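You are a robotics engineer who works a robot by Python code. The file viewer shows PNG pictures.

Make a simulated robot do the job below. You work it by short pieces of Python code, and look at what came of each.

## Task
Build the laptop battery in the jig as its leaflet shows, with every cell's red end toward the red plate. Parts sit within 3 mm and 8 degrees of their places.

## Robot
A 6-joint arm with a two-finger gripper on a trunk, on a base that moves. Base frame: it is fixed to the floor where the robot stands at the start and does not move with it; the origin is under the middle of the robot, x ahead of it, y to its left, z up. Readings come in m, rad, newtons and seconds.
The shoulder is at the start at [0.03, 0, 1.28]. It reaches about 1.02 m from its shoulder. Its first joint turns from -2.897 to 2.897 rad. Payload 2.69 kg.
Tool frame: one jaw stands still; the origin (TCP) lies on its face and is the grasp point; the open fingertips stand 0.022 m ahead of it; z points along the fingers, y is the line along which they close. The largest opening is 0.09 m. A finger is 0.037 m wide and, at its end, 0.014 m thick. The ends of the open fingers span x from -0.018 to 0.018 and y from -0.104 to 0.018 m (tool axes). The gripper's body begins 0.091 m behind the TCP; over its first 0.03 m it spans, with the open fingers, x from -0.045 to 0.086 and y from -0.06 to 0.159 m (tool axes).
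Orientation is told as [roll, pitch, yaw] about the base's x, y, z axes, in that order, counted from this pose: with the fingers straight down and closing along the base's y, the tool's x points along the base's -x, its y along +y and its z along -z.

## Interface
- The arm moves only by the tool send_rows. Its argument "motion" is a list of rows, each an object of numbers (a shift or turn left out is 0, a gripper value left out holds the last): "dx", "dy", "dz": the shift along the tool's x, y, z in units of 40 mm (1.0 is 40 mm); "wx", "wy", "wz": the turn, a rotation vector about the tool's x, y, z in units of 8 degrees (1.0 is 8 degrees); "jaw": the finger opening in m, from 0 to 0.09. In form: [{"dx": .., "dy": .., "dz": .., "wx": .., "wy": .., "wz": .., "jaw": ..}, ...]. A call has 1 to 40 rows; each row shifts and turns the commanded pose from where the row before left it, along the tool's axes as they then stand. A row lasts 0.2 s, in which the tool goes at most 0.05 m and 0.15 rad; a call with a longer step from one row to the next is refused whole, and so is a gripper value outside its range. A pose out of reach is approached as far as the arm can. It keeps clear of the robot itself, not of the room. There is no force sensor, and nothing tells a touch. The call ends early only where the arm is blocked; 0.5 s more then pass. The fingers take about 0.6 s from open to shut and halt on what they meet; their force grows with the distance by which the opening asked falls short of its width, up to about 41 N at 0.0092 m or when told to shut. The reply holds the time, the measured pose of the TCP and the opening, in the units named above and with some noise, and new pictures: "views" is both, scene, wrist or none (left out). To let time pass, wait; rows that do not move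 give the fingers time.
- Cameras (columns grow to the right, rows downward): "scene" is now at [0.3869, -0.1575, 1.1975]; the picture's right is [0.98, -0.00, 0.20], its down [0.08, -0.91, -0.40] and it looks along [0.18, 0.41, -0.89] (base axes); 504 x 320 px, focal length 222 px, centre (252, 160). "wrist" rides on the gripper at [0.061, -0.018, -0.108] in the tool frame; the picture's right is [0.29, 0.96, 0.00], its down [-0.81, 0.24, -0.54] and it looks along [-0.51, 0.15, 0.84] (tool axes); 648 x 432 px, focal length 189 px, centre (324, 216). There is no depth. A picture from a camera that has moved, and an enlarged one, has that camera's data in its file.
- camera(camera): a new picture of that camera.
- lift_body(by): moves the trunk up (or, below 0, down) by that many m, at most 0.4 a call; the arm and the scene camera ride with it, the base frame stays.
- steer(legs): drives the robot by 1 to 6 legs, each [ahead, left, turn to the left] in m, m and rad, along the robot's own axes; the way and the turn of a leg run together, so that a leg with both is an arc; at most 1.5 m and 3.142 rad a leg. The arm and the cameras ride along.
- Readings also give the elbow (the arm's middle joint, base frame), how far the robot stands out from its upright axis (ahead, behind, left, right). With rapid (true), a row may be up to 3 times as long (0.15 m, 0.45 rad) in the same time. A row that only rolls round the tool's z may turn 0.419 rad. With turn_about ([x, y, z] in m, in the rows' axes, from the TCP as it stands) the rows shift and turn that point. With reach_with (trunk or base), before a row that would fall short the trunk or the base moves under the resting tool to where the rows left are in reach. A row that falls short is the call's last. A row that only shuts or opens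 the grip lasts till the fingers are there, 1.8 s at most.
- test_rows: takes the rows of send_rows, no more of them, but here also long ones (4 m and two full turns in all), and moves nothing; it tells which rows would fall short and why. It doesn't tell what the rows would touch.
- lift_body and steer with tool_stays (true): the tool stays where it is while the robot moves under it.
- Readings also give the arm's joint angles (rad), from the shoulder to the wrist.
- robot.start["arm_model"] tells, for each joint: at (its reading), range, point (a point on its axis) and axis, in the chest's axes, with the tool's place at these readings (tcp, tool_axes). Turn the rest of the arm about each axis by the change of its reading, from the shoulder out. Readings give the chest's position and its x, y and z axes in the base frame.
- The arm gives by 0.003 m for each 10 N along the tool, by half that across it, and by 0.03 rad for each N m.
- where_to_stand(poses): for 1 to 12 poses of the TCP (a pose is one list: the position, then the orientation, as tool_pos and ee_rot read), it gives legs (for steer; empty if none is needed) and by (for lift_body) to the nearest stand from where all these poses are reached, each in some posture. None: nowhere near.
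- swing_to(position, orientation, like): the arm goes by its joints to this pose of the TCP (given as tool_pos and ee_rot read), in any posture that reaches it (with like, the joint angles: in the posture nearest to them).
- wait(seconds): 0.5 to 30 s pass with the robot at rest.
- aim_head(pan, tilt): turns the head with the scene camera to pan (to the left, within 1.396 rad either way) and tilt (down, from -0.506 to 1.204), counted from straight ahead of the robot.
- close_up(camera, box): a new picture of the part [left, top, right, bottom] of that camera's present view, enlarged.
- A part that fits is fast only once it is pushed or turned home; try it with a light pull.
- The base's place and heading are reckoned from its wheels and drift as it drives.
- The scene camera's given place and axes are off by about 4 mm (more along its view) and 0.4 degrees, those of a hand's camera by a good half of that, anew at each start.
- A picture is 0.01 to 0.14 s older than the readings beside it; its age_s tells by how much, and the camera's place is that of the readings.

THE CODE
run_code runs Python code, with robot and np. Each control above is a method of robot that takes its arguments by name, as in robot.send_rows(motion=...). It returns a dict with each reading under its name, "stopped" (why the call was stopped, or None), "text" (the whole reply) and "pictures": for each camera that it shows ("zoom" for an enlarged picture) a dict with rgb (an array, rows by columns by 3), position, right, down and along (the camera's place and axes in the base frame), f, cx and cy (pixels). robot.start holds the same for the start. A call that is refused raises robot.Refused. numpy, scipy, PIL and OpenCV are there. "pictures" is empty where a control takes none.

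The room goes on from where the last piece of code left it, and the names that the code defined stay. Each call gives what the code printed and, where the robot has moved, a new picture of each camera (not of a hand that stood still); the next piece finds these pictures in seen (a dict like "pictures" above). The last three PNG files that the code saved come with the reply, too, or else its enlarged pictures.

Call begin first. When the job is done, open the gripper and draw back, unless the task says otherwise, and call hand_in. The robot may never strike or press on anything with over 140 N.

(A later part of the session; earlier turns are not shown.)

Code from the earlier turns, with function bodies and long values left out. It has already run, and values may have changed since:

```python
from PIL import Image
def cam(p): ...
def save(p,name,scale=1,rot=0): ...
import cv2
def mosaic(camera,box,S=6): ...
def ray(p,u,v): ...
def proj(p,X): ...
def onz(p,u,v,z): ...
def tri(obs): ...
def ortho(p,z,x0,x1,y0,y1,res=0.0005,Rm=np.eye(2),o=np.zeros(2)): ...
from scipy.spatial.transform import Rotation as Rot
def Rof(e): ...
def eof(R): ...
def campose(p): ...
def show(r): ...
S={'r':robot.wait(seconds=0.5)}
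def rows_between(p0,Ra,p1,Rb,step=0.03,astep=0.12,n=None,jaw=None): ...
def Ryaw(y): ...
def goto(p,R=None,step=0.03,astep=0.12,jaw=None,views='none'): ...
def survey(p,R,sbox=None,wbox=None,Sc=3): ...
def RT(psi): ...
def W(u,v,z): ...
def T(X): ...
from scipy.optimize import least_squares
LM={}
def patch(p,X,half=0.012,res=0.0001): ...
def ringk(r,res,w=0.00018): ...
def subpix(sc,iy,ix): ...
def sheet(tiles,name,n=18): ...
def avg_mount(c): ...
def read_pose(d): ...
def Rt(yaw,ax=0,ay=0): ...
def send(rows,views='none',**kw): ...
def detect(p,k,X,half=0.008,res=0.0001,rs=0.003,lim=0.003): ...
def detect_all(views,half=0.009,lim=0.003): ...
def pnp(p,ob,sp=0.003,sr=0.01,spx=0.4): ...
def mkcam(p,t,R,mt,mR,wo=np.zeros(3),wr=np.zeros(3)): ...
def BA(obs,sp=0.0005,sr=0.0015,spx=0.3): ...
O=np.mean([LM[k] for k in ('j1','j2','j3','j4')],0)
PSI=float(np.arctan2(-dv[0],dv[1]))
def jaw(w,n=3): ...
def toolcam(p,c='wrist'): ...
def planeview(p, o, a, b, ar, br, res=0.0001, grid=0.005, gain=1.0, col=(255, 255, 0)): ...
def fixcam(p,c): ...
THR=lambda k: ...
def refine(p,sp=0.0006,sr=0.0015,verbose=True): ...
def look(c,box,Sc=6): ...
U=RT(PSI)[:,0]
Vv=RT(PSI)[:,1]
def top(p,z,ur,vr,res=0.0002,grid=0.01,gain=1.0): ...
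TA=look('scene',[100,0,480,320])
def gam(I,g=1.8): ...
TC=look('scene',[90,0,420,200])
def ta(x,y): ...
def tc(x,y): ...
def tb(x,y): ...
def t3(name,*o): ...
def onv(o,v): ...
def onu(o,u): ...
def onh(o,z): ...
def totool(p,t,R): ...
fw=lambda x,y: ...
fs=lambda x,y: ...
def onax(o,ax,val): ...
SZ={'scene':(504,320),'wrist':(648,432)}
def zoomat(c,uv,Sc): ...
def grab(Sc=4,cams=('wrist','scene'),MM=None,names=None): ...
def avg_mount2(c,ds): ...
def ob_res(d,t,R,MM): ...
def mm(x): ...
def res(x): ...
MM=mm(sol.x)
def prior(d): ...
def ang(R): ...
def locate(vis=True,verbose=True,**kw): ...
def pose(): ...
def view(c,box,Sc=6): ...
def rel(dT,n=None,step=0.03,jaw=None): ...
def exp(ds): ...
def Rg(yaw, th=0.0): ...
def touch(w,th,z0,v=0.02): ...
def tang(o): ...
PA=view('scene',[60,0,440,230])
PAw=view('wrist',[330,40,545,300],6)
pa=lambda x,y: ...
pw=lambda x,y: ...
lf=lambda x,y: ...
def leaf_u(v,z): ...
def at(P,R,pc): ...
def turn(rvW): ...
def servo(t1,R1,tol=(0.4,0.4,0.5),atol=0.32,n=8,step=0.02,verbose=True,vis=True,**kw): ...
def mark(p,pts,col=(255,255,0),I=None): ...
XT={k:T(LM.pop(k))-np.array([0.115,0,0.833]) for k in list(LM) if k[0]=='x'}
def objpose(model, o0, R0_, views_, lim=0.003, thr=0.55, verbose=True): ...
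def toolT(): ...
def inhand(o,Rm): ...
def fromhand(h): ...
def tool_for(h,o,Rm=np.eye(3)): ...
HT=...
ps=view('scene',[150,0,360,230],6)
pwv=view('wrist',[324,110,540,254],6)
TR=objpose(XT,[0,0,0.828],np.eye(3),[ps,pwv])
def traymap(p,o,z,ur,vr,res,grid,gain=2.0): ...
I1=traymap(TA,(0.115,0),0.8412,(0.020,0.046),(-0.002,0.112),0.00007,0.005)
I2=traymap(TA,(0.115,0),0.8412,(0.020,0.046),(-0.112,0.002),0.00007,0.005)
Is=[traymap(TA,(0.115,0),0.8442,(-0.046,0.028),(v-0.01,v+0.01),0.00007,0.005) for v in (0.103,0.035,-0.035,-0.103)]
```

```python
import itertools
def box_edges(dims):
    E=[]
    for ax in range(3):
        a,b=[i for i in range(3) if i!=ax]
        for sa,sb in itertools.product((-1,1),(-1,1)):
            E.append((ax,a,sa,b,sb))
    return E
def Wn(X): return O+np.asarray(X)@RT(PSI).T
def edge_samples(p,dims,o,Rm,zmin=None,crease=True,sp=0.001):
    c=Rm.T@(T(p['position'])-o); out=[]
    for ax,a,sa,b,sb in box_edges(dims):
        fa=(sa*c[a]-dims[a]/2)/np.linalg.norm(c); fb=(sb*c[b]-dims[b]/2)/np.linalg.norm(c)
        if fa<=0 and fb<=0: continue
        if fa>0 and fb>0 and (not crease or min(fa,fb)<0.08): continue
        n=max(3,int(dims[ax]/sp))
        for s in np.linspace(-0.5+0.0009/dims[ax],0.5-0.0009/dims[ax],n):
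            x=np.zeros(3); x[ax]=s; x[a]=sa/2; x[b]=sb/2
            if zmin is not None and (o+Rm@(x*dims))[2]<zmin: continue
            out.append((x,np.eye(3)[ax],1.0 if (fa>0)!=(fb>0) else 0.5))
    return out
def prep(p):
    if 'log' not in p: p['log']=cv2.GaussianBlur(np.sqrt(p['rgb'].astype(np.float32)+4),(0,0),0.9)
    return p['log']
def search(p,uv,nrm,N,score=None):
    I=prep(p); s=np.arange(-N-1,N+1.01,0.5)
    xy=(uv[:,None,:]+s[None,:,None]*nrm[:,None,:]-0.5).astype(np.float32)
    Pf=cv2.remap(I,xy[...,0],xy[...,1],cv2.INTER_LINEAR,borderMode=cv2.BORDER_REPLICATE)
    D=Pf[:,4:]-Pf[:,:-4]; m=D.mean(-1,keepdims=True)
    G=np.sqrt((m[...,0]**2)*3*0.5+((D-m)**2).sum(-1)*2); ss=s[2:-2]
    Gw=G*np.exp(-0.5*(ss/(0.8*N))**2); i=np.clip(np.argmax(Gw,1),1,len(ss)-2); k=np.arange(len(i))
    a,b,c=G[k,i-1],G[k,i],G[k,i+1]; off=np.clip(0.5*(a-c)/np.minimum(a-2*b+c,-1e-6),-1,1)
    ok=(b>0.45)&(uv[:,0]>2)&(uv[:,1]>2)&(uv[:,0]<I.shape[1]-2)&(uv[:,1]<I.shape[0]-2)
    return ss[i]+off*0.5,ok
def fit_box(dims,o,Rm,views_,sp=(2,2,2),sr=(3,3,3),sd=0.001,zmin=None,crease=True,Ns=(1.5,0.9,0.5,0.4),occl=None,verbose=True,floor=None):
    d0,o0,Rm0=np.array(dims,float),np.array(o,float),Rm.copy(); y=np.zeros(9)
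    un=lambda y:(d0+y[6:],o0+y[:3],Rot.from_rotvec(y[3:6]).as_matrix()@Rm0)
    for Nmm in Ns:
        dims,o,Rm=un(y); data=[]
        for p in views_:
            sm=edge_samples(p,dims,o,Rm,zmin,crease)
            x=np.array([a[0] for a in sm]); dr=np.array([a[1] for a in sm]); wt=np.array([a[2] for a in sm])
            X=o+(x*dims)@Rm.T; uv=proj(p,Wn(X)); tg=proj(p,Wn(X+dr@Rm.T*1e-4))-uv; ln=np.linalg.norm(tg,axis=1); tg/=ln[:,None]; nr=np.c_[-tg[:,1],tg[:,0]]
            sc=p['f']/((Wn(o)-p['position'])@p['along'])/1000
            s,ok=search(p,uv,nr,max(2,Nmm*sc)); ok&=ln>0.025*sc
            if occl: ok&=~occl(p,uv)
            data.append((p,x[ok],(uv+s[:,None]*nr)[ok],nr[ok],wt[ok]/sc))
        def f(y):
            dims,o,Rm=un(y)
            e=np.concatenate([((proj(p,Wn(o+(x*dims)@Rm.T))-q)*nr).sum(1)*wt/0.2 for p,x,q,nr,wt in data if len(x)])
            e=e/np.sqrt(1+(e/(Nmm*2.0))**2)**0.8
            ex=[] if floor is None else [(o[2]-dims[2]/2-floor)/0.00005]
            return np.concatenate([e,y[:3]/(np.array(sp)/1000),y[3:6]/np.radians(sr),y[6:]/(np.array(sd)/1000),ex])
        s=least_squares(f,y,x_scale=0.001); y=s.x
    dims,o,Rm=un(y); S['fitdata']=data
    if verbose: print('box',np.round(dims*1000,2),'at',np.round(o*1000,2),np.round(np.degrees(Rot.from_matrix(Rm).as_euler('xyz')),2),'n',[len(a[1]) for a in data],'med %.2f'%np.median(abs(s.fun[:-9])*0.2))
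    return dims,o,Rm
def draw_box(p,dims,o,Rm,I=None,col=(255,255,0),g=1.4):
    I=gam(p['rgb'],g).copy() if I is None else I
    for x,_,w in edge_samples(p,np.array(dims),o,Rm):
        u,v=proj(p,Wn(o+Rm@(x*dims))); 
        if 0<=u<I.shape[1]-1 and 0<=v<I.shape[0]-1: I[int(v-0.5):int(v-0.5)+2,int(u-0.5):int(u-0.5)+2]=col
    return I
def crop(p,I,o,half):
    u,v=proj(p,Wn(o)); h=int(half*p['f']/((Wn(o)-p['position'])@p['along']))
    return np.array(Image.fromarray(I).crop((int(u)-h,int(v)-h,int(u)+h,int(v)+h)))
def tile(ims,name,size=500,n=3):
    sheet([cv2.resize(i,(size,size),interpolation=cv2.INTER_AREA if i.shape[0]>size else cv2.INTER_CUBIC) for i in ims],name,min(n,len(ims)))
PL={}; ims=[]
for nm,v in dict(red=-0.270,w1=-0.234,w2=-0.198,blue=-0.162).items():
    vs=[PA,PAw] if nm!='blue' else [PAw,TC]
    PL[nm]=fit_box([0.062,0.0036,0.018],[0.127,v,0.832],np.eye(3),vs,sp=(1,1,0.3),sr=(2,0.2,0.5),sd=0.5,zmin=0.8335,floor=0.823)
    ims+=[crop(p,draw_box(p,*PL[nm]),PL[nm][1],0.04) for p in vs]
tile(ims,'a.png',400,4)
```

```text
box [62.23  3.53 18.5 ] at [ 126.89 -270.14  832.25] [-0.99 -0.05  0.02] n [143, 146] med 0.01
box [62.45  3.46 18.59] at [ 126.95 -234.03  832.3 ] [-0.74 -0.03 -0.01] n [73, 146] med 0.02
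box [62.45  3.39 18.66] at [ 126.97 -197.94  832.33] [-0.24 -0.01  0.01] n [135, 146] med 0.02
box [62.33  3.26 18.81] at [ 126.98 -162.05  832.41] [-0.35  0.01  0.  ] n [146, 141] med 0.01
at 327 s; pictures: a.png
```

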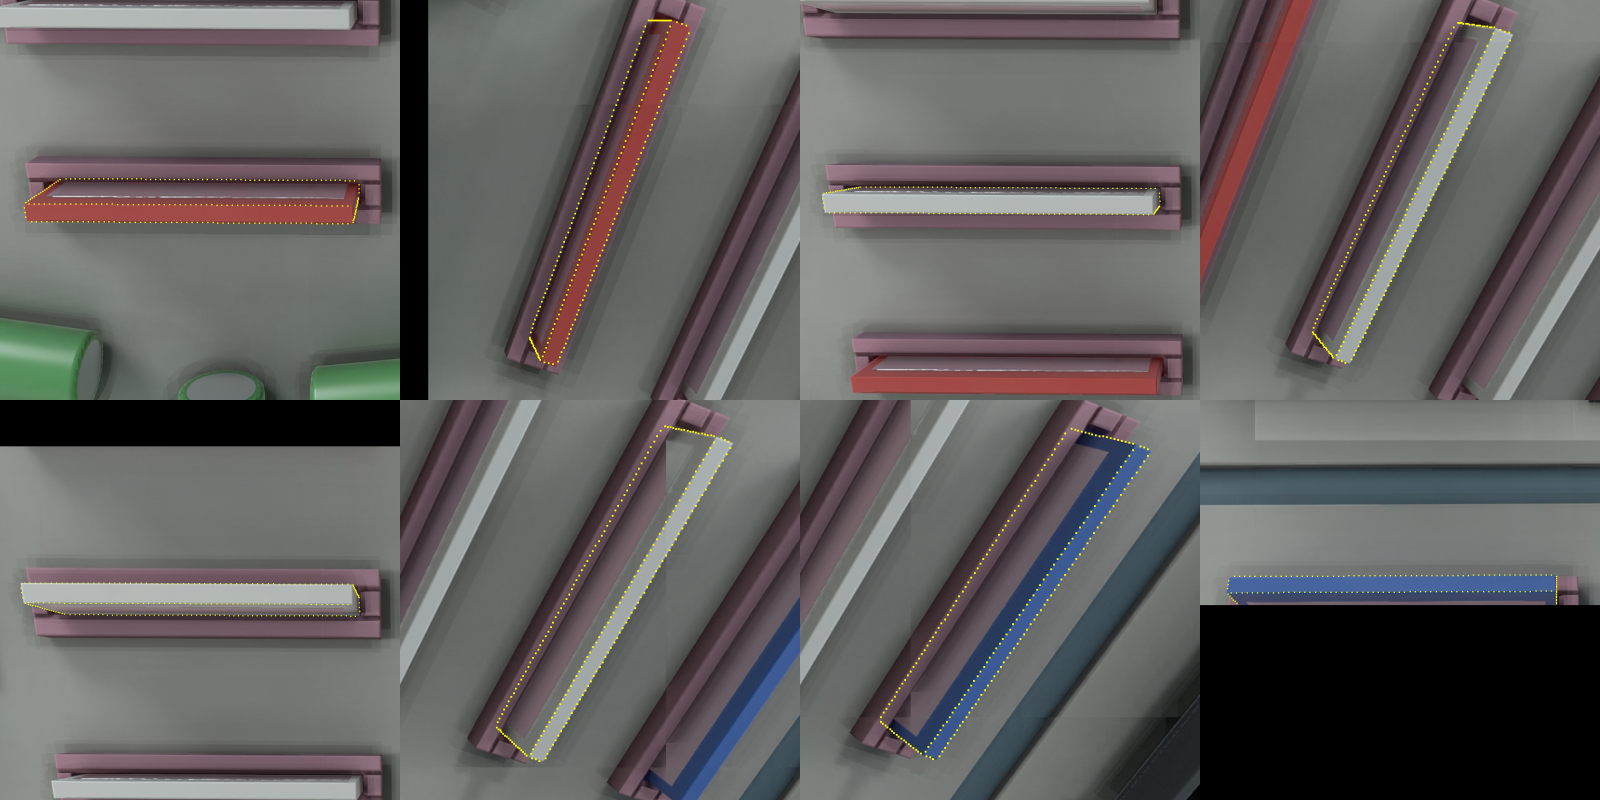

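```python
def set_tray(TR_):
    global TR; TR=TR_
    for k,x in XT.items(): LM[k]=W(*(TR[0]+TR[1]@x))
set_tray((np.array([TR[0][0],TR[0][1],0.8279]),Rot.from_euler('z',Rot.from_matrix(TR[1]).as_euler('xyz')[2]).as_matrix()))
def move(t1,R1,zsafe=0.90,step=0.03,jaw=None):
    t,R=pose()
    rows=[]; a=t.copy(); 
    if a[2]<zsafe: b=a.copy(); b[2]=zsafe; rows+=rows_between(a,R,b,R,step=0.015); a=b
    b=np.array(t1,float); b[2]=max(zsafe,b[2]); rows+=rows_between(a,R,b,R1,step=step,astep=0.12,jaw=jaw)
    if t1[2]<b[2]-1e-4: rows+=rows_between(b,R1,np.array(t1),R1,step=0.015)
    return send(rows)
def handview(o,half=0.045,c='wrist'):
    t,R=pose(); m=MM[c]; p=mkcam(dict(f=189.2 if c=='wrist' else 222.5,cx=SZ[c][0]/2,cy=SZ[c][1]/2),t,R,*m)
    u,v=proj(p,Wn(o)); h=half*p['f']/((Wn(o)-p['position'])@p['along'])
    box=[int(max(0,u-h)),int(max(0,v-h*0.7)),int(min(SZ[c][0],u+h)),int(min(SZ[c][1],v+h*0.7))]
    return view(c,box,6)
def finger_px(p,uv):
    I=cv2.GaussianBlur(p['rgb'],(0,0),1.2).astype(np.float32)+3
    m=((I[...,2]/I[...,0]>1.38)&(I[...,2]/I[...,1]>1.12)&(I[...,2]/I[...,1]<1.55)&(I[...,1]/I[...,0]<1.75)).astype(np.uint8)
    m=cv2.dilate(cv2.morphologyEx(m,cv2.MORPH_OPEN,np.ones((7,7),np.uint8)),np.ones((9,9),np.uint8))
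    return m[np.clip(uv[:,1].astype(int),0,m.shape[0]-1),np.clip(uv[:,0].astype(int),0,m.shape[1]-1)]>0
DP=np.array([0.0624,0.0035,0.0186]); Rpl=Rg(-np.pi/2,np.radians(6.5))
def pick_plate(v):
    P=lambda du,dz:at([158.2+du,v*1000,841.6+dz],Rpl,[0,0,13])
    move(P(2.5,18),Rpl,jaw=0.071); servo(P(2.5,18),Rpl,tol=(0.8,0.8,1.0),atol=0.27)
    servo(P(2.0,0),Rpl,tol=(0.7,0.8,0.6)); servo(P(0.45,0),Rpl,tol=(0.4,0.8,0.45))
    jaw(0.065,2); r=jaw(0.058,3); locate(); 
    o=np.array([0.127,v,0.8323]); p0=handview(o+[0,0,0.003]); B=fit_box(DP,o,np.eye(3),[p0],sp=(1,0.5,0.2),sr=(1,0.2,0.5),zmin=0.8335,occl=finger_px)
    h=inhand(*B[1:]); I0=crop(p0,draw_box(p0,*B),o,0.045)
    rel([0,0,0.012],n=4); rel([0,0,0.015],n=2); locate()
    o,Rm=fromhand(h); p1=handview(o); B=fit_box(DP,o,Rm,[p1],sp=(0.5,0.5,0.3),sr=(3,0.5,1),occl=finger_px)
    h1=inhand(*B[1:]); print('in hand',np.round(h[0]*1000,2),np.round(h1[0]*1000,2))
    tile([I0,crop(p1,draw_box(p1,*B),o,0.045)],'a.png',750); return h1
HP=pick_plate(-0.270)
```

```text
servo it 2 at [ 159.43 -269.9   872.48] err [-0.2  -0.1   0.04] rot err [-0.11  0.02  0.27] w 0.0708
servo it 4 at [ 159.08 -270.34  854.96] err [-0.35  0.34 -0.45] rot err [-0.06 -0.07  0.3 ] w 0.0708
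servo it 2 at [ 156.94 -270.55  854.67] err [ 0.24  0.55 -0.15] rot err [-0.08 -0.04  0.3 ] w 0.0708
loc [ 156.69 -270.19  853.92] [ 6.300e+00  2.000e-02 -9.023e+01] n 1 rms 0.1 corr [-0.1 -0.2 -0.1] w 0.0613
box [62.4  3.5 18.6] at [ 127.42 -270.01  832.39] [ 0.13 -0.02 -0.05] n [101] med 0.02
loc [ 157.16 -270.92  881.15] [ 6.29e+00 -1.00e-02 -9.01e+01] n 3 rms 1.0 corr [ 0.3  0.1 -0.8] w 0.0613
box [62.4  3.5 18.6] at [ 127.91 -270.9   859.86] [-1.26 -0.05  0.14] n [208] med 0.03
in hand [  0.05 -31.45  18.19] [-2.000e-02 -3.140e+01  1.796e+01]
at 345 s; pictures: scene, wrist, a.png
```

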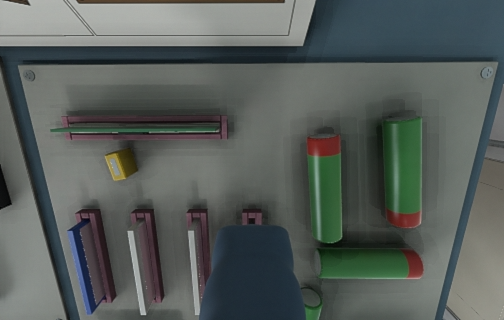

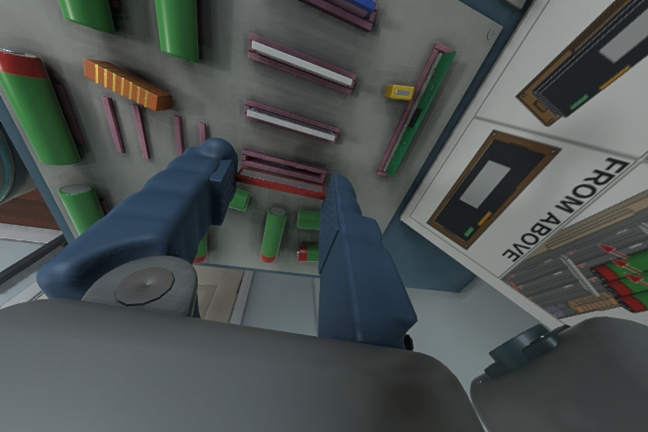

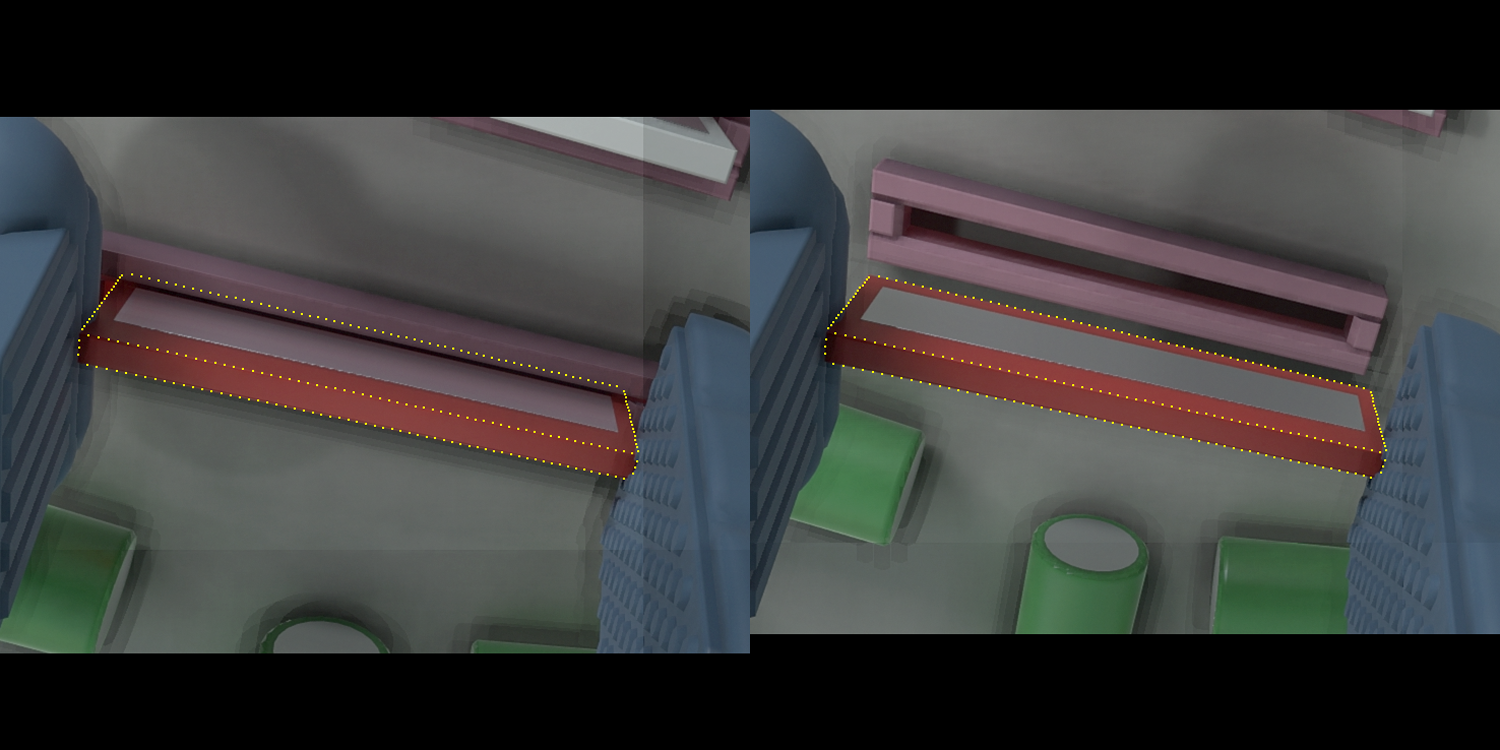

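```python
def tray_pt(u,v,z): 
    x=TR[0]+TR[1]@np.array([u,v,0])/1000; x[2]=z/1000; return x
def track(h,dims,sp=(0.4,0.4,0.3),sr=(2,0.5,0.7),zmin=None,half=0.045,**kw):
    o,Rm=fromhand(h); p=handview(o,half); B=fit_box(dims,o,Rm,[p],sp=sp,sr=sr,occl=finger_px,zmin=zmin,verbose=False,**kw)
    o,Rm=B[1:]; b=o-Rm[:,2]*dims[2]/2; bt=TR[1].T@(b-TR[0])*1000; bt[2]=b[2]*1000
    h1=inhand(o,Rm); S['trk']=crop(p,draw_box(p,*B),o,half)
    print('  bottom in tray',np.round(bt,2),np.round(np.degrees(Rot.from_matrix(TR[1].T@Rm).as_euler('xyz')),2),'slip',np.round((h1[0]-h[0])*1000,2))
    return h1,bt
def tool_bottom(h,dims,u,v,z,Rm=None,keepR=False):
    Rm=TR[1] if Rm is None else Rm
    R=toolT()[1] if keepR else Rm@h[1].T
    hb=h[0]-h[1][:,2]*dims[2]/2
    return W(*(tray_pt(u,v,z)-R@hb)),RT(PSI)@R
move(*tool_bottom(HP,DP,-9,-104.9,848),zsafe=0.895); locate()
HP,bt=track(HP,DP)
servo(*tool_bottom(HP,DP,-9,-104.9,843),tol=(0.5,0.5,0.7),atol=0.3)
HP,bt=track(HP,DP)
servo(*tool_bottom(HP,DP,-9,-104.85,840.7,keepR=True),tol=(0.3,0.25,0.6),n=14)
HP,bt=track(HP,DP); save(S['trk'],'a.png')
```

```text
loc [  18.27 -105.64  878.78] [  6.43   0.95 -89.95] n 15 rms 0.6 corr [ 0.1 -0.5  0. ] w 0.0613
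  bottom in tray [ -11.21 -105.29  848.41] [ 0.41 -0.12 -0.13] slip [ 0.03  0.09 -0.28]
servo it 2 at [  20.5  -105.33  873.17] err [0.04 0.38 0.14] rot err [ 0.11  0.17 -0.11] w 0.0613
  bottom in tray [  -8.98 -105.3   842.78] [-0.86  0.03 -0.21] slip [0.11 0.02 0.02]
servo it 1 at [  20.65 -104.89  871.35] err [-0.17  0.01 -0.26] rot err [-0.06  0.02  0.01] w 0.0613
  bottom in tray [  -8.9  -104.82  841.12] [-0.9   0.19 -0.24] slip [ 0.06 -0.01 -0.12]
at 352 s; pictures: scene, wrist, a.png
```

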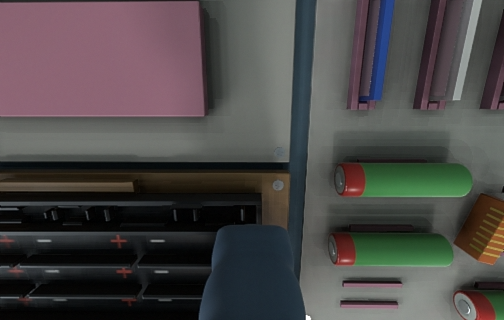

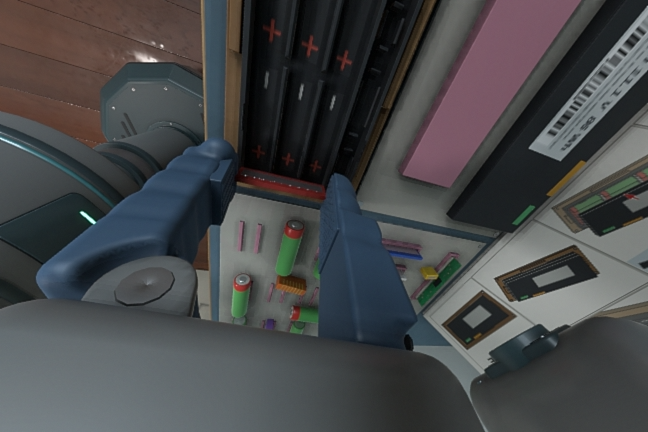

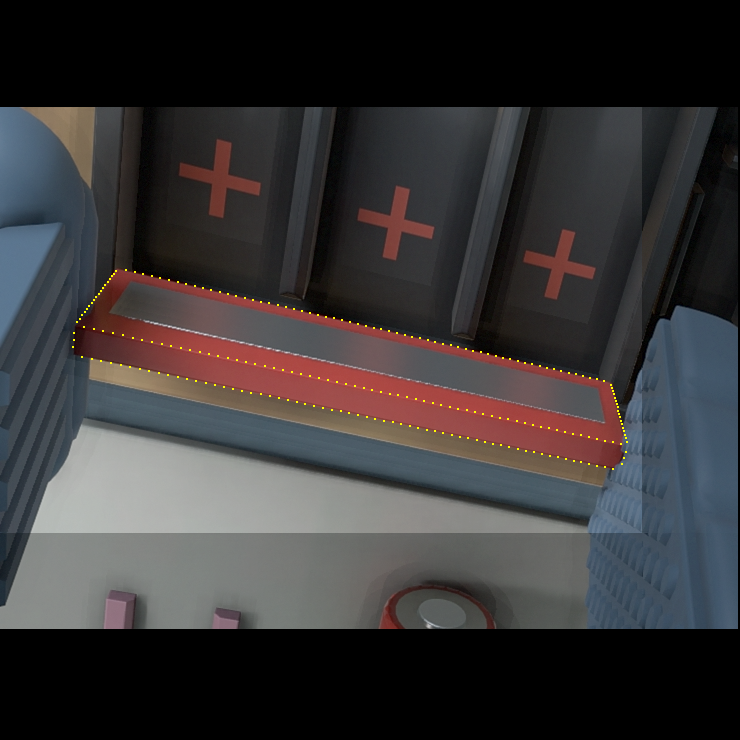

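```python
def lower(h,dims,u,v,zs,**kw):
    for z in zs:
        t1,_=tool_bottom(h,dims,u,v,z,keepR=True); d=T(t1)-toolT()[0]; d[:2]=np.clip(d[:2]*0.7,-0.0005,0.0005)
        rel(d,n=1); locate(verbose=False)
        hb=h; h2,bt=track(h,dims,**kw)
        if bt[2]-z>1.3 or np.linalg.norm(h2[0]-hb[0])>0.0008: print('check: held up or slipped'); return h2,False
    return h,True
HP,ok=lower(HP,DP,-9,-105.0,[838.3,835.5,833.0],zmin=0.840); save(S['trk'],'a.png')
```

```text
bottom in tray [  -9.48 -104.48  837.1 ] [ 0.66  0.23 -0.23] slip [ 0.05 -0.02  0.33]
  bottom in tray [  -8.82 -104.91  835.38] [-0.07  0.27 -0.25] slip [0.02 0.01 0.19]
  bottom in tray [  -9.15 -105.21  833.16] [-0.44  0.26 -0.25] slip [-0.01  0.03  0.14]
at 355 s; pictures: scene, wrist, a.png
```

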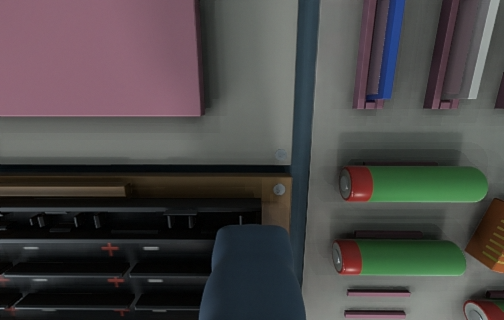

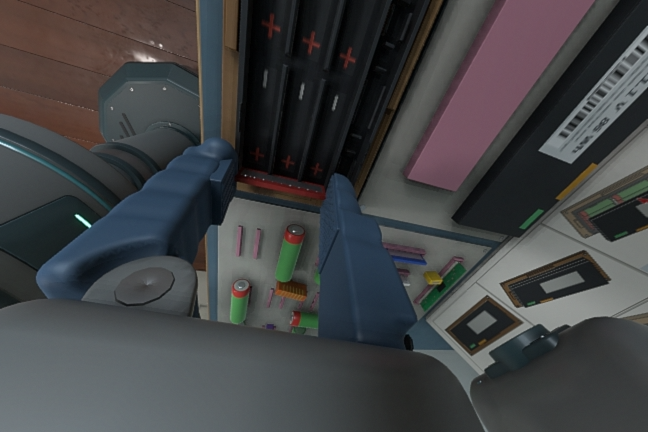

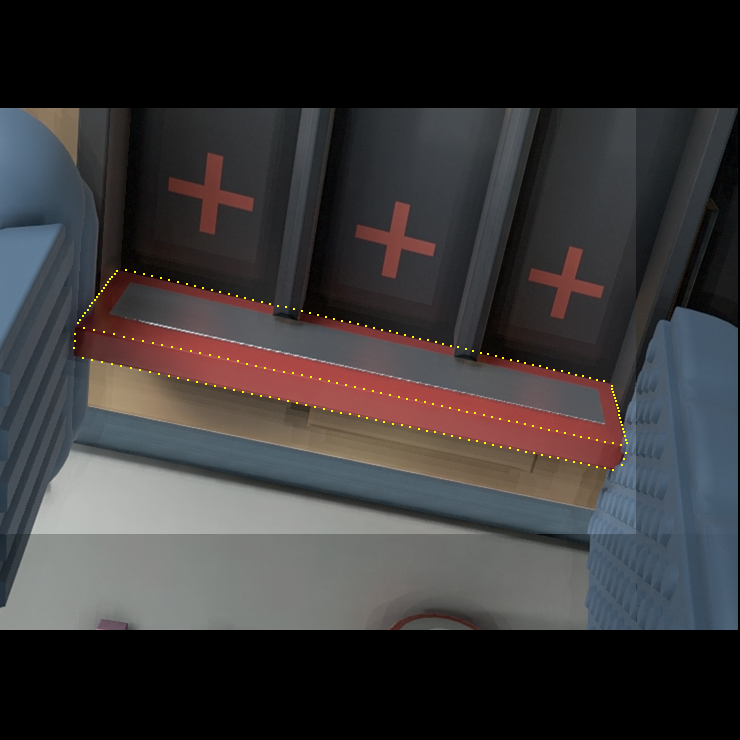

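```python
HP,ok=lower(HP,DP,-9,-105.0,[832.2],zmin=0.840)
def release(w,back=0.0015,up=0.03):
    jaw(w,3); t,R=toolT(); y=R[:,1].copy(); y[2]=0; y/=np.linalg.norm(y)
    rel(y*back+[0,0,0.001]); rel([0,0,up],step=0.01)
def inspect(parts,name='a.png',half=0.045,zmin=0.840):
    locate(); ims=[]; out=[]
    for dims,u,v in parts:
        o=tray_pt(u,v,829.9+dims[2]*500); vs=[handview(o,half,c) for c in ('wrist','scene')]
        B=fit_box(dims,o,TR[1],vs,sp=(1,1,1.5),sr=(3,2,2),zmin=zmin,occl=finger_px,verbose=False)
        tp=B[1]+B[2][:,2]*dims[2]/2; x=TR[1].T@(B[1]-TR[0])*1000
        print('part centre in tray',np.round(x[:2],2),'want',(u,v),'top z %.2f want %.2f'%(tp[2]*1000,829.9+dims[2]*1000),np.round(np.degrees(Rot.from_matrix(TR[1].T@B[2]).as_euler('xyz')),2))
        ims+=[crop(p,draw_box(p,*B),o,half) for p in vs]; out.append(B)
    tile(ims,name,600 if len(ims)<=2 else 400,4); return out
release(0.068)
goto(W(-0.05,-0.12,0.90),Rg(-np.pi/2,0),jaw=0.07)
inspect([(DP,-9,-105.05)]);
```

```text
bottom in tray [  -9.55 -104.66  832.14] [-0.46  0.42 -0.27] slip [-0.    0.01  0.14]
loc [ -48.54 -120.85  901.12] [  0.14   0.22 -89.97] n 23 rms 1.1 corr [ 0.1 -0.6  0.2] w 0.0695
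part centre in tray [  -9.74 -104.7 ] want (-9, -105.05) top z 848.95 want 848.50 [ 0.3   0.03 -0.2 ]
at 360 s; pictures: scene, wrist, a.png
```

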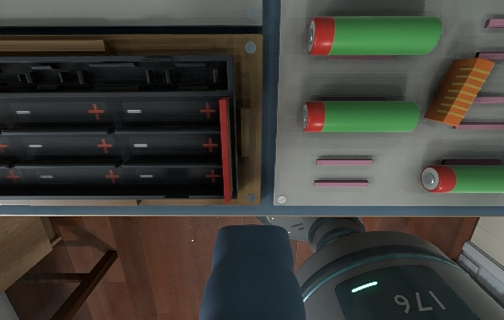

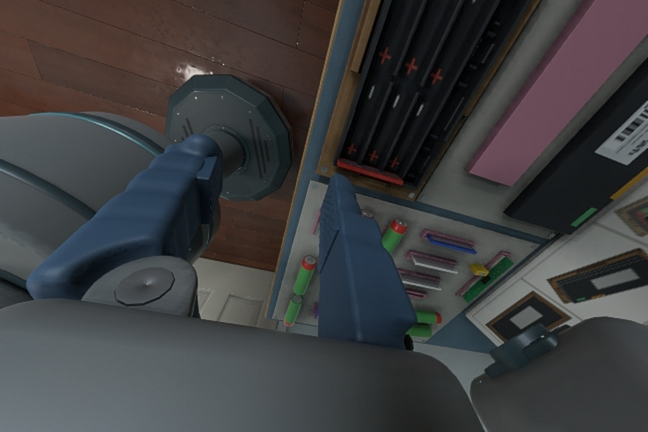

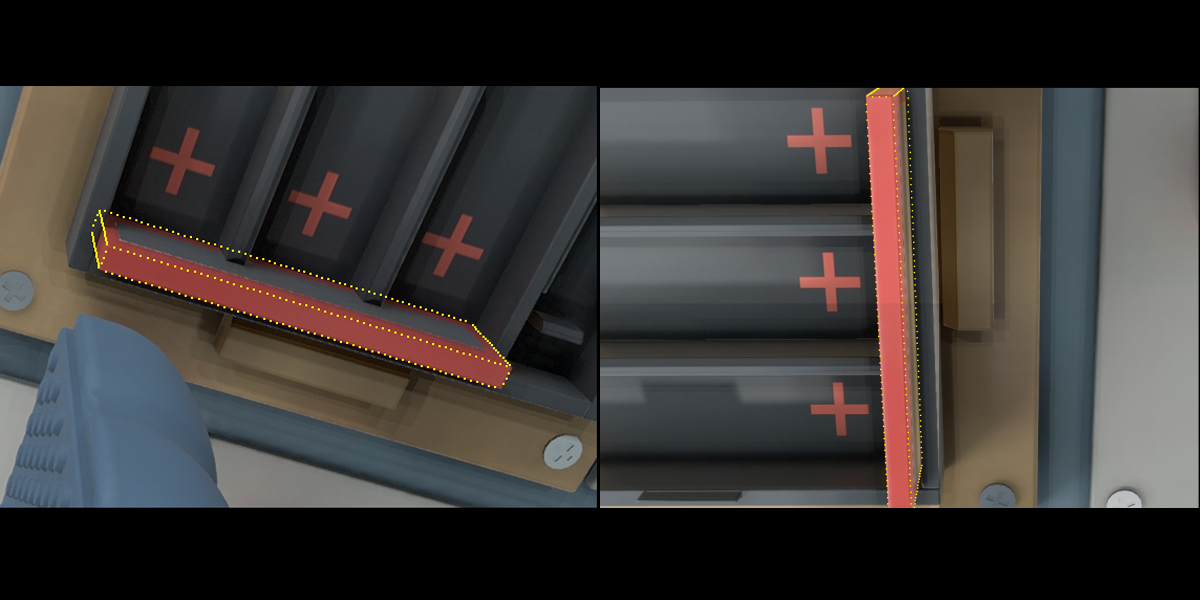

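```python
def retray():
    keep={k:LM.pop(k) for k in list(LM) if k[0]=='x'}
    locate(verbose=False)
    ob=[]
    vs=[handview(tray_pt(-9,v,830),0.04,c) for c in ('wrist','scene') for v in (-92.8,-22.8,47.2) if visible(c,tray_pt(-9,v,830))]
    o,Rm=objpose({k:XT[k] for k in keep},TR[0],TR[1],vs,lim=0.002)
    o[2]=0.8279; TRn=(o,Rot.from_euler('z',Rot.from_matrix(Rm).as_euler('xyz')[2]).as_matrix()); set_tray(TRn)
    for k in XT:
        if k not in keep: LM.pop(k)
def visible(c,o):
    t,R=pose(); p=mkcam(dict(f=189.2 if c=='wrist' else 222.5,cx=SZ[c][0]/2,cy=SZ[c][1]/2),t,R,*MM[c]); u,v=proj(p,Wn(o))
    return (Wn(o)-p['position'])@p['along']>0.03 and 10<u<SZ[c][0]-10 and 10<v<SZ[c][1]-10
retray()
HP=pick_plate(-0.162)
```

```text
obj [-2.10e-01  3.90e-01  8.28e+02] [0.07 0.01 0.3 ] n 12 rms 0.6
servo it 1 at [ 158.69 -162.57  871.67] err [0.54 0.57 0.85] rot err [ 0.03  0.07 -0.14] w 0.0705
servo it 2 at [ 159.13 -161.36  854.19] err [-0.4  -0.64  0.33] rot err [ 0.03  0.08 -0.14] w 0.0705
servo it 6 at [ 157.09 -162.48  854.22] err [0.09 0.48 0.3 ] rot err [ 0.01  0.06 -0.15] w 0.0705
loc [ 156.51 -162.15  854.62] [  6.43  -0.12 -90.16] n 6 rms 1.0 corr [ 0.2 -0.3 -0.2] w 0.0612
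box [62.4  3.5 18.6] at [ 127.31 -162.48  832.34] [0.47 0.   0.02] n [88] med 0.02
loc [ 157.59 -161.83  882.59] [  6.71  -0.23 -90.15] n 6 rms 1.0 corr [-0.4  0.2 -0.4] w 0.0612
box [62.4  3.5 18.6] at [ 128.61 -162.41  860.31] [-1.44 -0.36  0.06] n [202] med 0.03
in hand [ -0.37 -31.51  18.88] [ -0.56 -31.38  18.74]
at 379 s; pictures: scene, wrist, a.png
```

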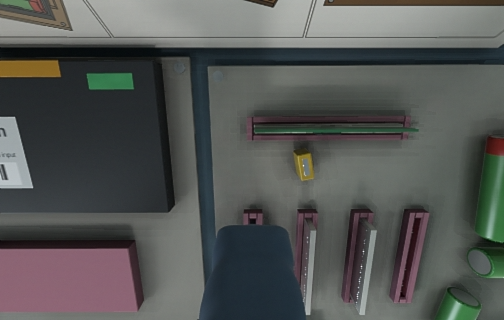

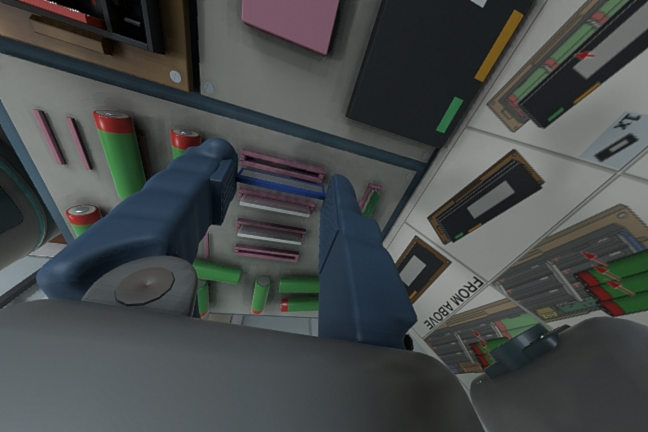

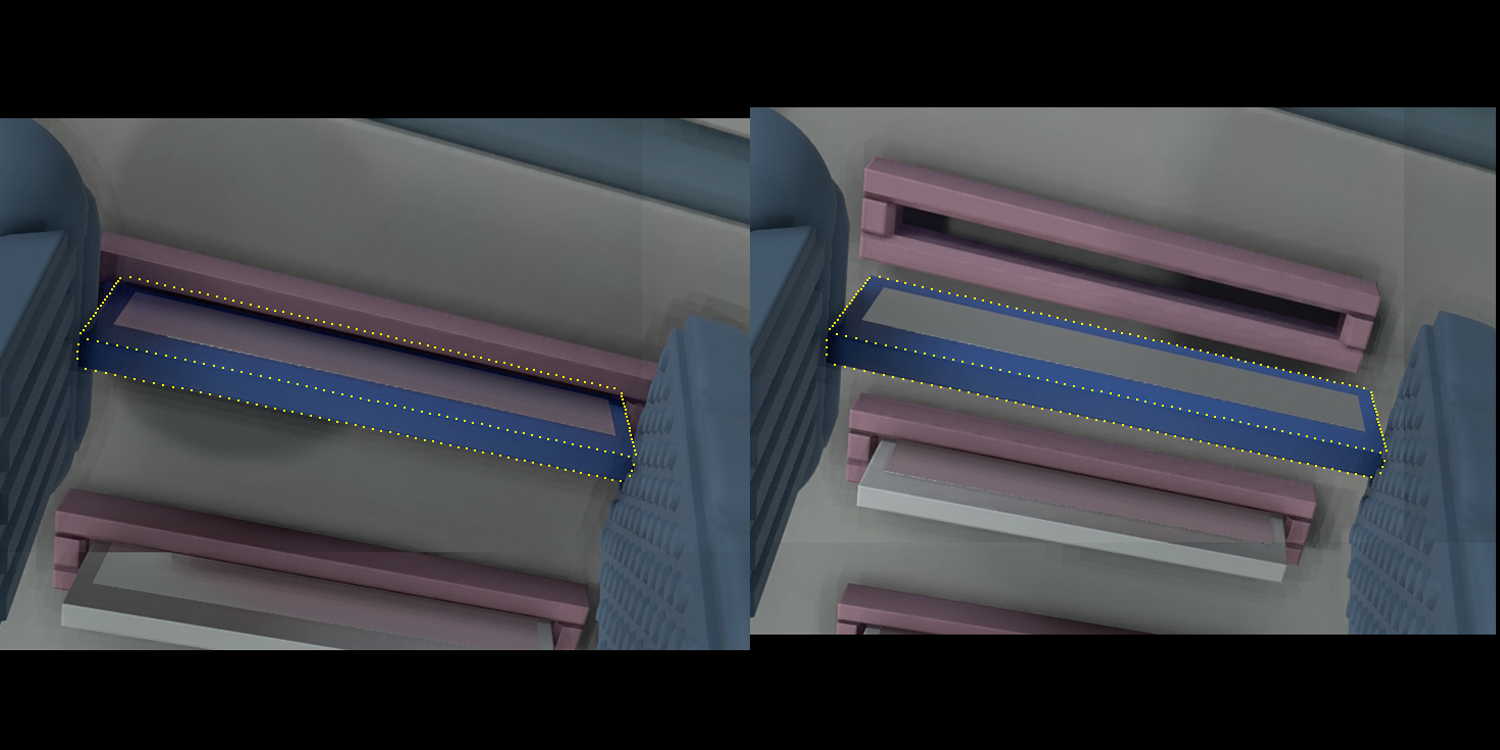

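```python
DP=np.array([0.0624,0.0035,0.019]); 
HP=(HP[0]-HP[1][:,2]*0.0002,HP[1])
def place_plate(h,v,bias=0.0):
    move(*tool_bottom(h,DP,-9,v+bias,850),zsafe=0.895); locate()
    h,bt=track(h,DP,sp=(0.4,0.4,0.1))
    servo(*tool_bottom(h,DP,-9,v+bias,843),tol=(0.6,0.6,0.8),atol=0.3)
    h,bt=track(h,DP,sp=(0.4,0.4,0.1))
    e=servo(*tool_bottom(h,DP,-9,v+bias,840.7,keepR=True),tol=(0.3,0.25,0.6),n=16)
    _,bt=track(h,DP,sp=(0.4,0.4,0.1)); I0=S['trk']
    h,ok=lower(h,DP,-9,v,[838.3,835.5,833.0,832.2],zmin=0.840,sp=(0.4,0.4,0.3)); tile([I0,S['trk']],'b.png',600)
    return h,ok
HP,ok=place_plate(HP,105.05,-0.2); print(ok)
```

```text
loc [ 18.44 105.04 882.78] [  6.17   1.22 -90.06] n 22 rms 0.6 corr [-0.3 -0.   0.3] w 0.0612
  bottom in tray [-10.01 104.55 851.1 ] [-0.15  0.17 -0.17] slip [-0.07  0.01 -0.04]
servo it 4 at [ 19.79 104.97 874.97] err [-0.44  0.38 -0.2 ] rot err [-0.17  0.2  -0.15] w 0.0612
  bottom in tray [ -8.51 104.47 843.31] [-0.13  0.15 -0.16] slip [0.   0.14 0.  ]
servo it 2 at [ 19.05 105.21 871.86] err [0.25 0.13 0.5 ] rot err [-0.01 -0.01 -0.  ] w 0.0612
  bottom in tray [ -9.3  104.73 840.22] [-0.09  0.16 -0.16] slip [ 0.   -0.03 -0.02]
  bottom in tray [ -9.11 105.45 837.88] [ 1.7   0.14 -0.15] slip [ 0.23 -0.16  0.09]
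  bottom in tray [ -8.93 105.48 836.13] [ 1.65  0.22 -0.11] slip [ 0.22 -0.16  0.09]
  bottom in tray [ -9.34 105.57 832.96] [ 1.65  0.2  -0.03] slip [ 0.23 -0.16  0.08]
  bottom in tray [ -9.59 105.53 832.49] [ 1.49  0.13 -0.01] slip [ 0.19 -0.16  0.08]
True
at 394 s; pictures: scene, wrist, b.png
```

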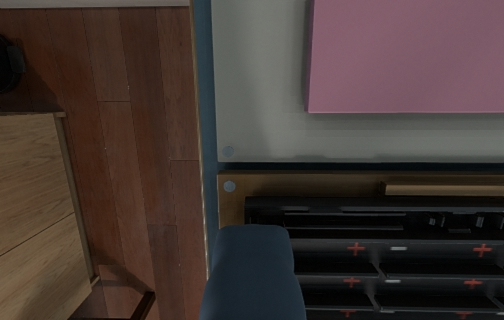

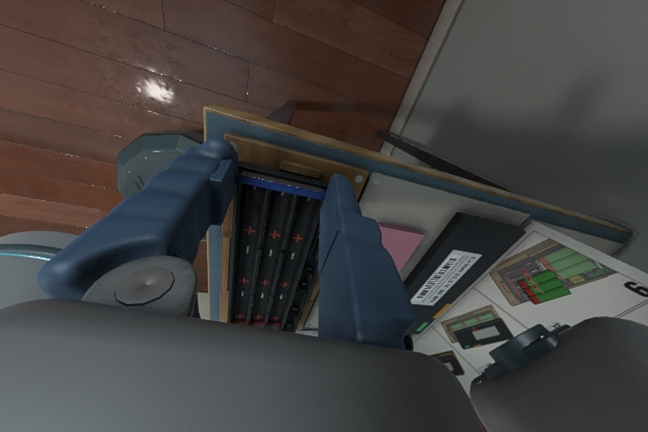

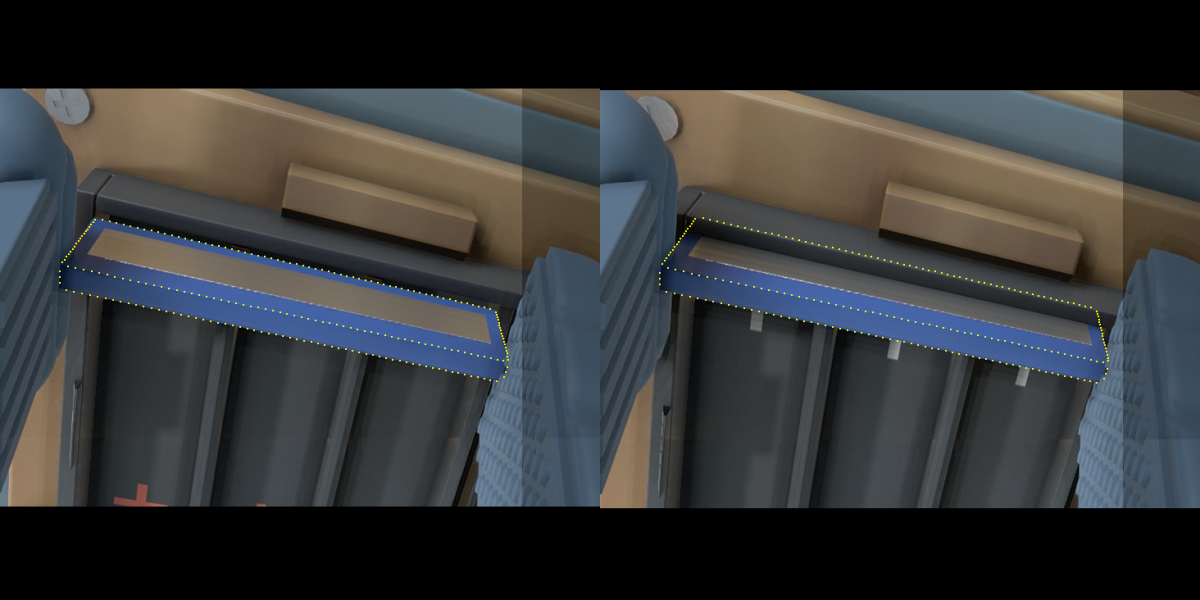

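```python
release(0.068)
goto(W(-0.045,0.085,0.90),Rg(-np.pi/2,0),jaw=0.07)
inspect([(DP,-9,105.05)],'c.png'); retray()
def pick_plate(v):
    P=lambda du,dz:at([158.2+du,v*1000,841.6+dz],Rpl,[0,0,13])
    move(P(2.5,18),Rpl,jaw=0.071); servo(P(2.5,18),Rpl,tol=(0.8,0.8,1.0),atol=0.27)
    servo(P(2.0,0),Rpl,tol=(0.7,0.8,0.6)); servo(P(0.45,0),Rpl,tol=(0.4,0.8,0.45))
    jaw(0.065,2); r=jaw(0.058,3); locate(); 
    o=np.array([0.127,v,0.8322]); p0=handview(o+[0,0,0.003]); B=fit_box(DP,o,np.eye(3),[p0],sp=(1,0.5,0.1),sr=(1,0.2,0.5),zmin=0.8335,occl=finger_px)
    h=inhand(*B[1:]); I0=crop(p0,draw_box(p0,*B),o,0.045)
    rel([0,0,0.012],n=4); rel([0,0,0.015],n=2); locate()
    o,Rm=fromhand(h); p1=handview(o); B=fit_box(DP,o,Rm,[p1],sp=(0.5,0.5,0.1),sr=(3,0.5,1),occl=finger_px)
    h1=inhand(*B[1:]); print('in hand',np.round(h[0]*1000,2),np.round(h1[0]*1000,2))
    tile([I0,crop(p1,draw_box(p1,*B),o,0.045)],'a.png',600); return h1
HP=pick_plate(-0.198)
```

```text
loc [-44.51  85.63 899.87] [  0.41   0.26 -89.74] n 19 rms 1.1 corr [ 0.1 -0.2 -0.1] w 0.0702
part centre in tray [ -9.48 105.31] want (-9, 105.05) top z 848.91 want 848.90 [0.17 0.09 0.03]
obj [-4.3000e-01  4.9000e-01  8.2797e+02] [-0.04  0.09  0.13] n 9 rms 0.4
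servo it 1 at [ 158.78 -197.76  872.58] err [ 0.45 -0.24 -0.06] rot err [-0.17 -0.09 -0.01] w 0.0702
servo it 2 at [ 158.5  -197.4   854.71] err [ 0.23 -0.6  -0.19] rot err [-0.14 -0.11 -0.03] w 0.0702
servo it 8 at [ 157.41 -198.19  854.79] err [-0.23  0.19 -0.27] rot err [-0.24  0.   -0.02] w 0.0702
loc [ 156.53 -198.49  854.56] [  6.15  -0.1  -89.99] n 4 rms 1.5 corr [-0.3 -0.5  0.2] w 0.0613
box [62.4  3.5 19. ] at [ 127.33 -198.13  832.2 ] [0.46 0.02 0.3 ] n [80] med 0.01
loc [ 157.69 -198.58  880.81] [ 6.400e+00 -8.000e-02 -8.998e+01] n 5 rms 1.4 corr [-0.2 -0.1 -0.4] w 0.0613
box [62.4  3.5 19. ] at [ 128.56 -198.52  858.35] [-1.93 -0.28  0.33] n [203] med 0.08
in hand [  0.4  -31.43  19.09] [  0.11 -31.45  19.07]
at 420 s; pictures: scene, wrist, c.png, a.png
```

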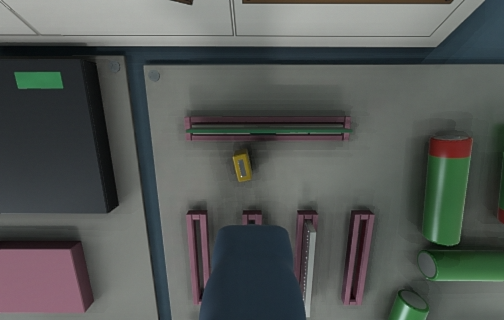

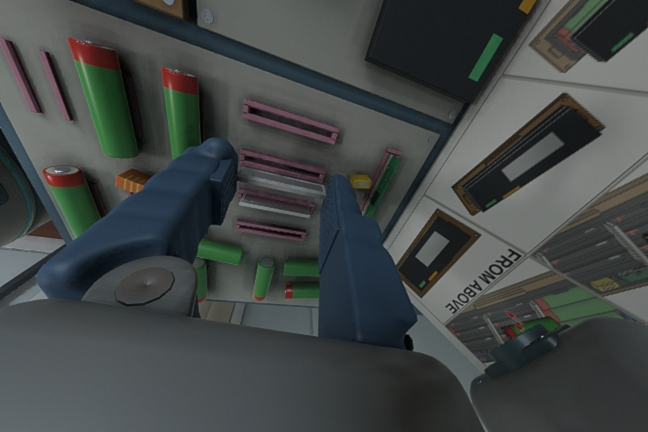

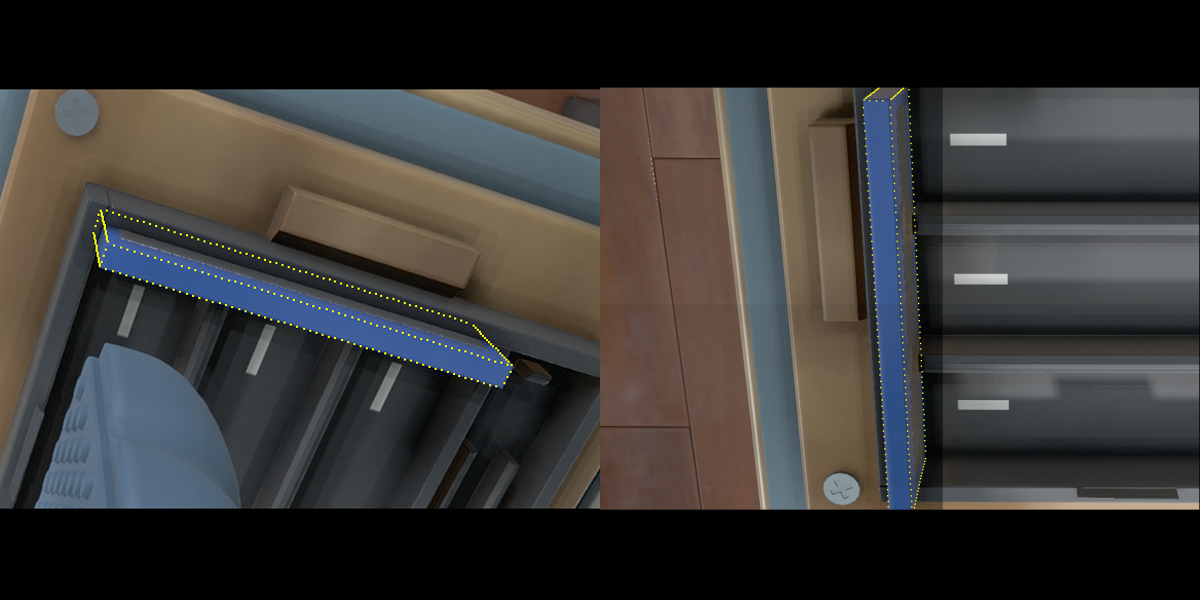

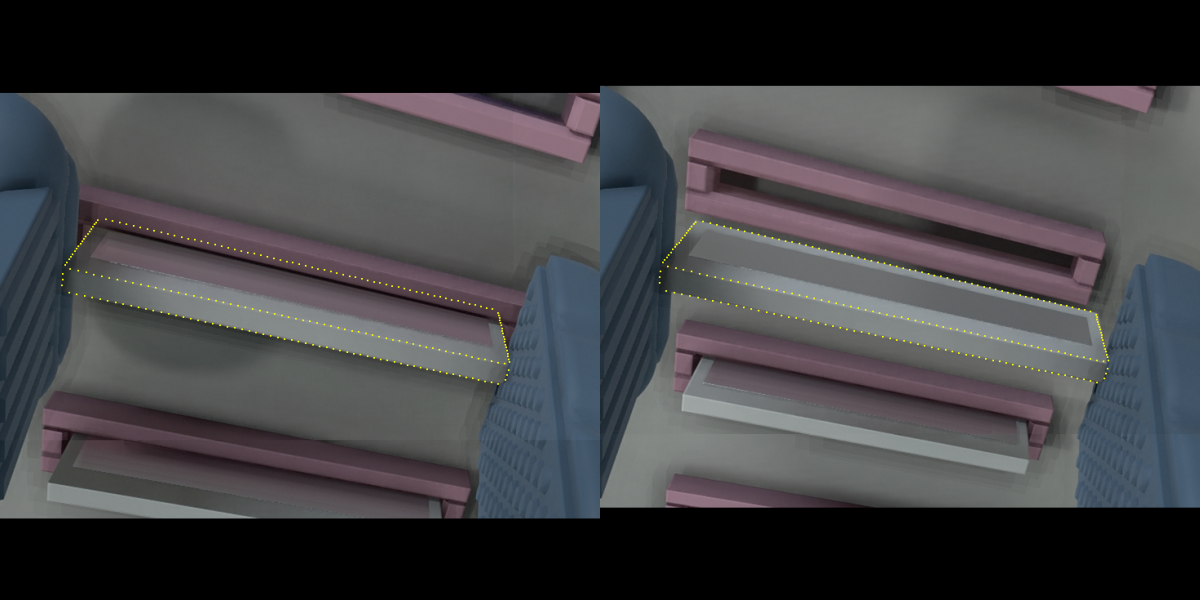

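```python
def upright(h,dims):
    o,Rm=fromhand(h); tp=o+Rm[:,2]*dims[2]/2; e=Rot.from_matrix(Rm).as_euler('xyz'); Rn=Rot.from_euler('xyz',[0,e[1],e[2]]).as_matrix()
    return inhand(tp-Rn[:,2]*dims[2]/2,Rn)
def place_plate(h,v,bias=0.0):
    h=upright(h,DP); kw=dict(sp=(0.4,0.4,0.1),sr=(0.05,0.5,0.7))
    move(*tool_bottom(h,DP,-9,v+bias,856),zsafe=0.90); locate()
    h,bt=track(h,DP,**kw)
    servo(*tool_bottom(h,DP,-9,v+bias,843),tol=(0.6,0.6,0.8),atol=0.3)
    e=servo(*tool_bottom(h,DP,-9,v+bias,840.7,keepR=True),tol=(0.3,0.25,0.6),n=16)
    _,bt=track(h,DP,sp=(0.4,0.4,0.1)); I0=S['trk']
    h,ok=lower(h,DP,-9,v,[838.0,835.5,833.0,832.2],zmin=0.840,sp=(0.4,0.4,0.3),sr=(1,0.5,0.7)); tile([I0,S['trk']],'b.png',600)
    return h,ok
HP,ok=place_plate(HP,35.0); print(ok)
```

```text
loc [ 19.51  34.55 887.01] [  6.07   0.13 -90.04] n 30 rms 1.3 corr [-0.1  0.3 -0.2] w 0.0613
  bottom in tray [ -9.16  34.47 855.24] [0.19 0.07 0.09] slip [-0.13  0.1  -0.01]
servo it 3 at [ 19.95  34.94 875.41] err [-0.31  0.2  -0.6 ] rot err [-0.09 -0.21  0.07] w 0.0613
servo it 3 at [ 19.91  35.31 872.32] err [-0.22 -0.23  0.14] rot err [ 0.02 -0.01 -0.01] w 0.0613
  bottom in tray [ -8.97  34.8  840.58] [-1.23  0.19  0.04] slip [-0.2  -0.17 -0.05]
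  bottom in tray [ -9.19  35.6  839.03] [1.03 0.06 0.09] slip [ 0.12 -0.01  0.03]
  bottom in tray [ -9.34  35.42 835.28] [1.04 0.08 0.06] slip [ 0.13 -0.02  0.02]
  bottom in tray [ -8.92  34.67 833.03] [1.   0.05 0.03] slip [ 0.14 -0.01 -0.  ]
  bottom in tray [ -8.42  35.49 832.82] [0.91 0.04 0.05] slip [ 0.13 -0.01 -0.01]
True
at 435 s; pictures: scene, wrist, b.png
```

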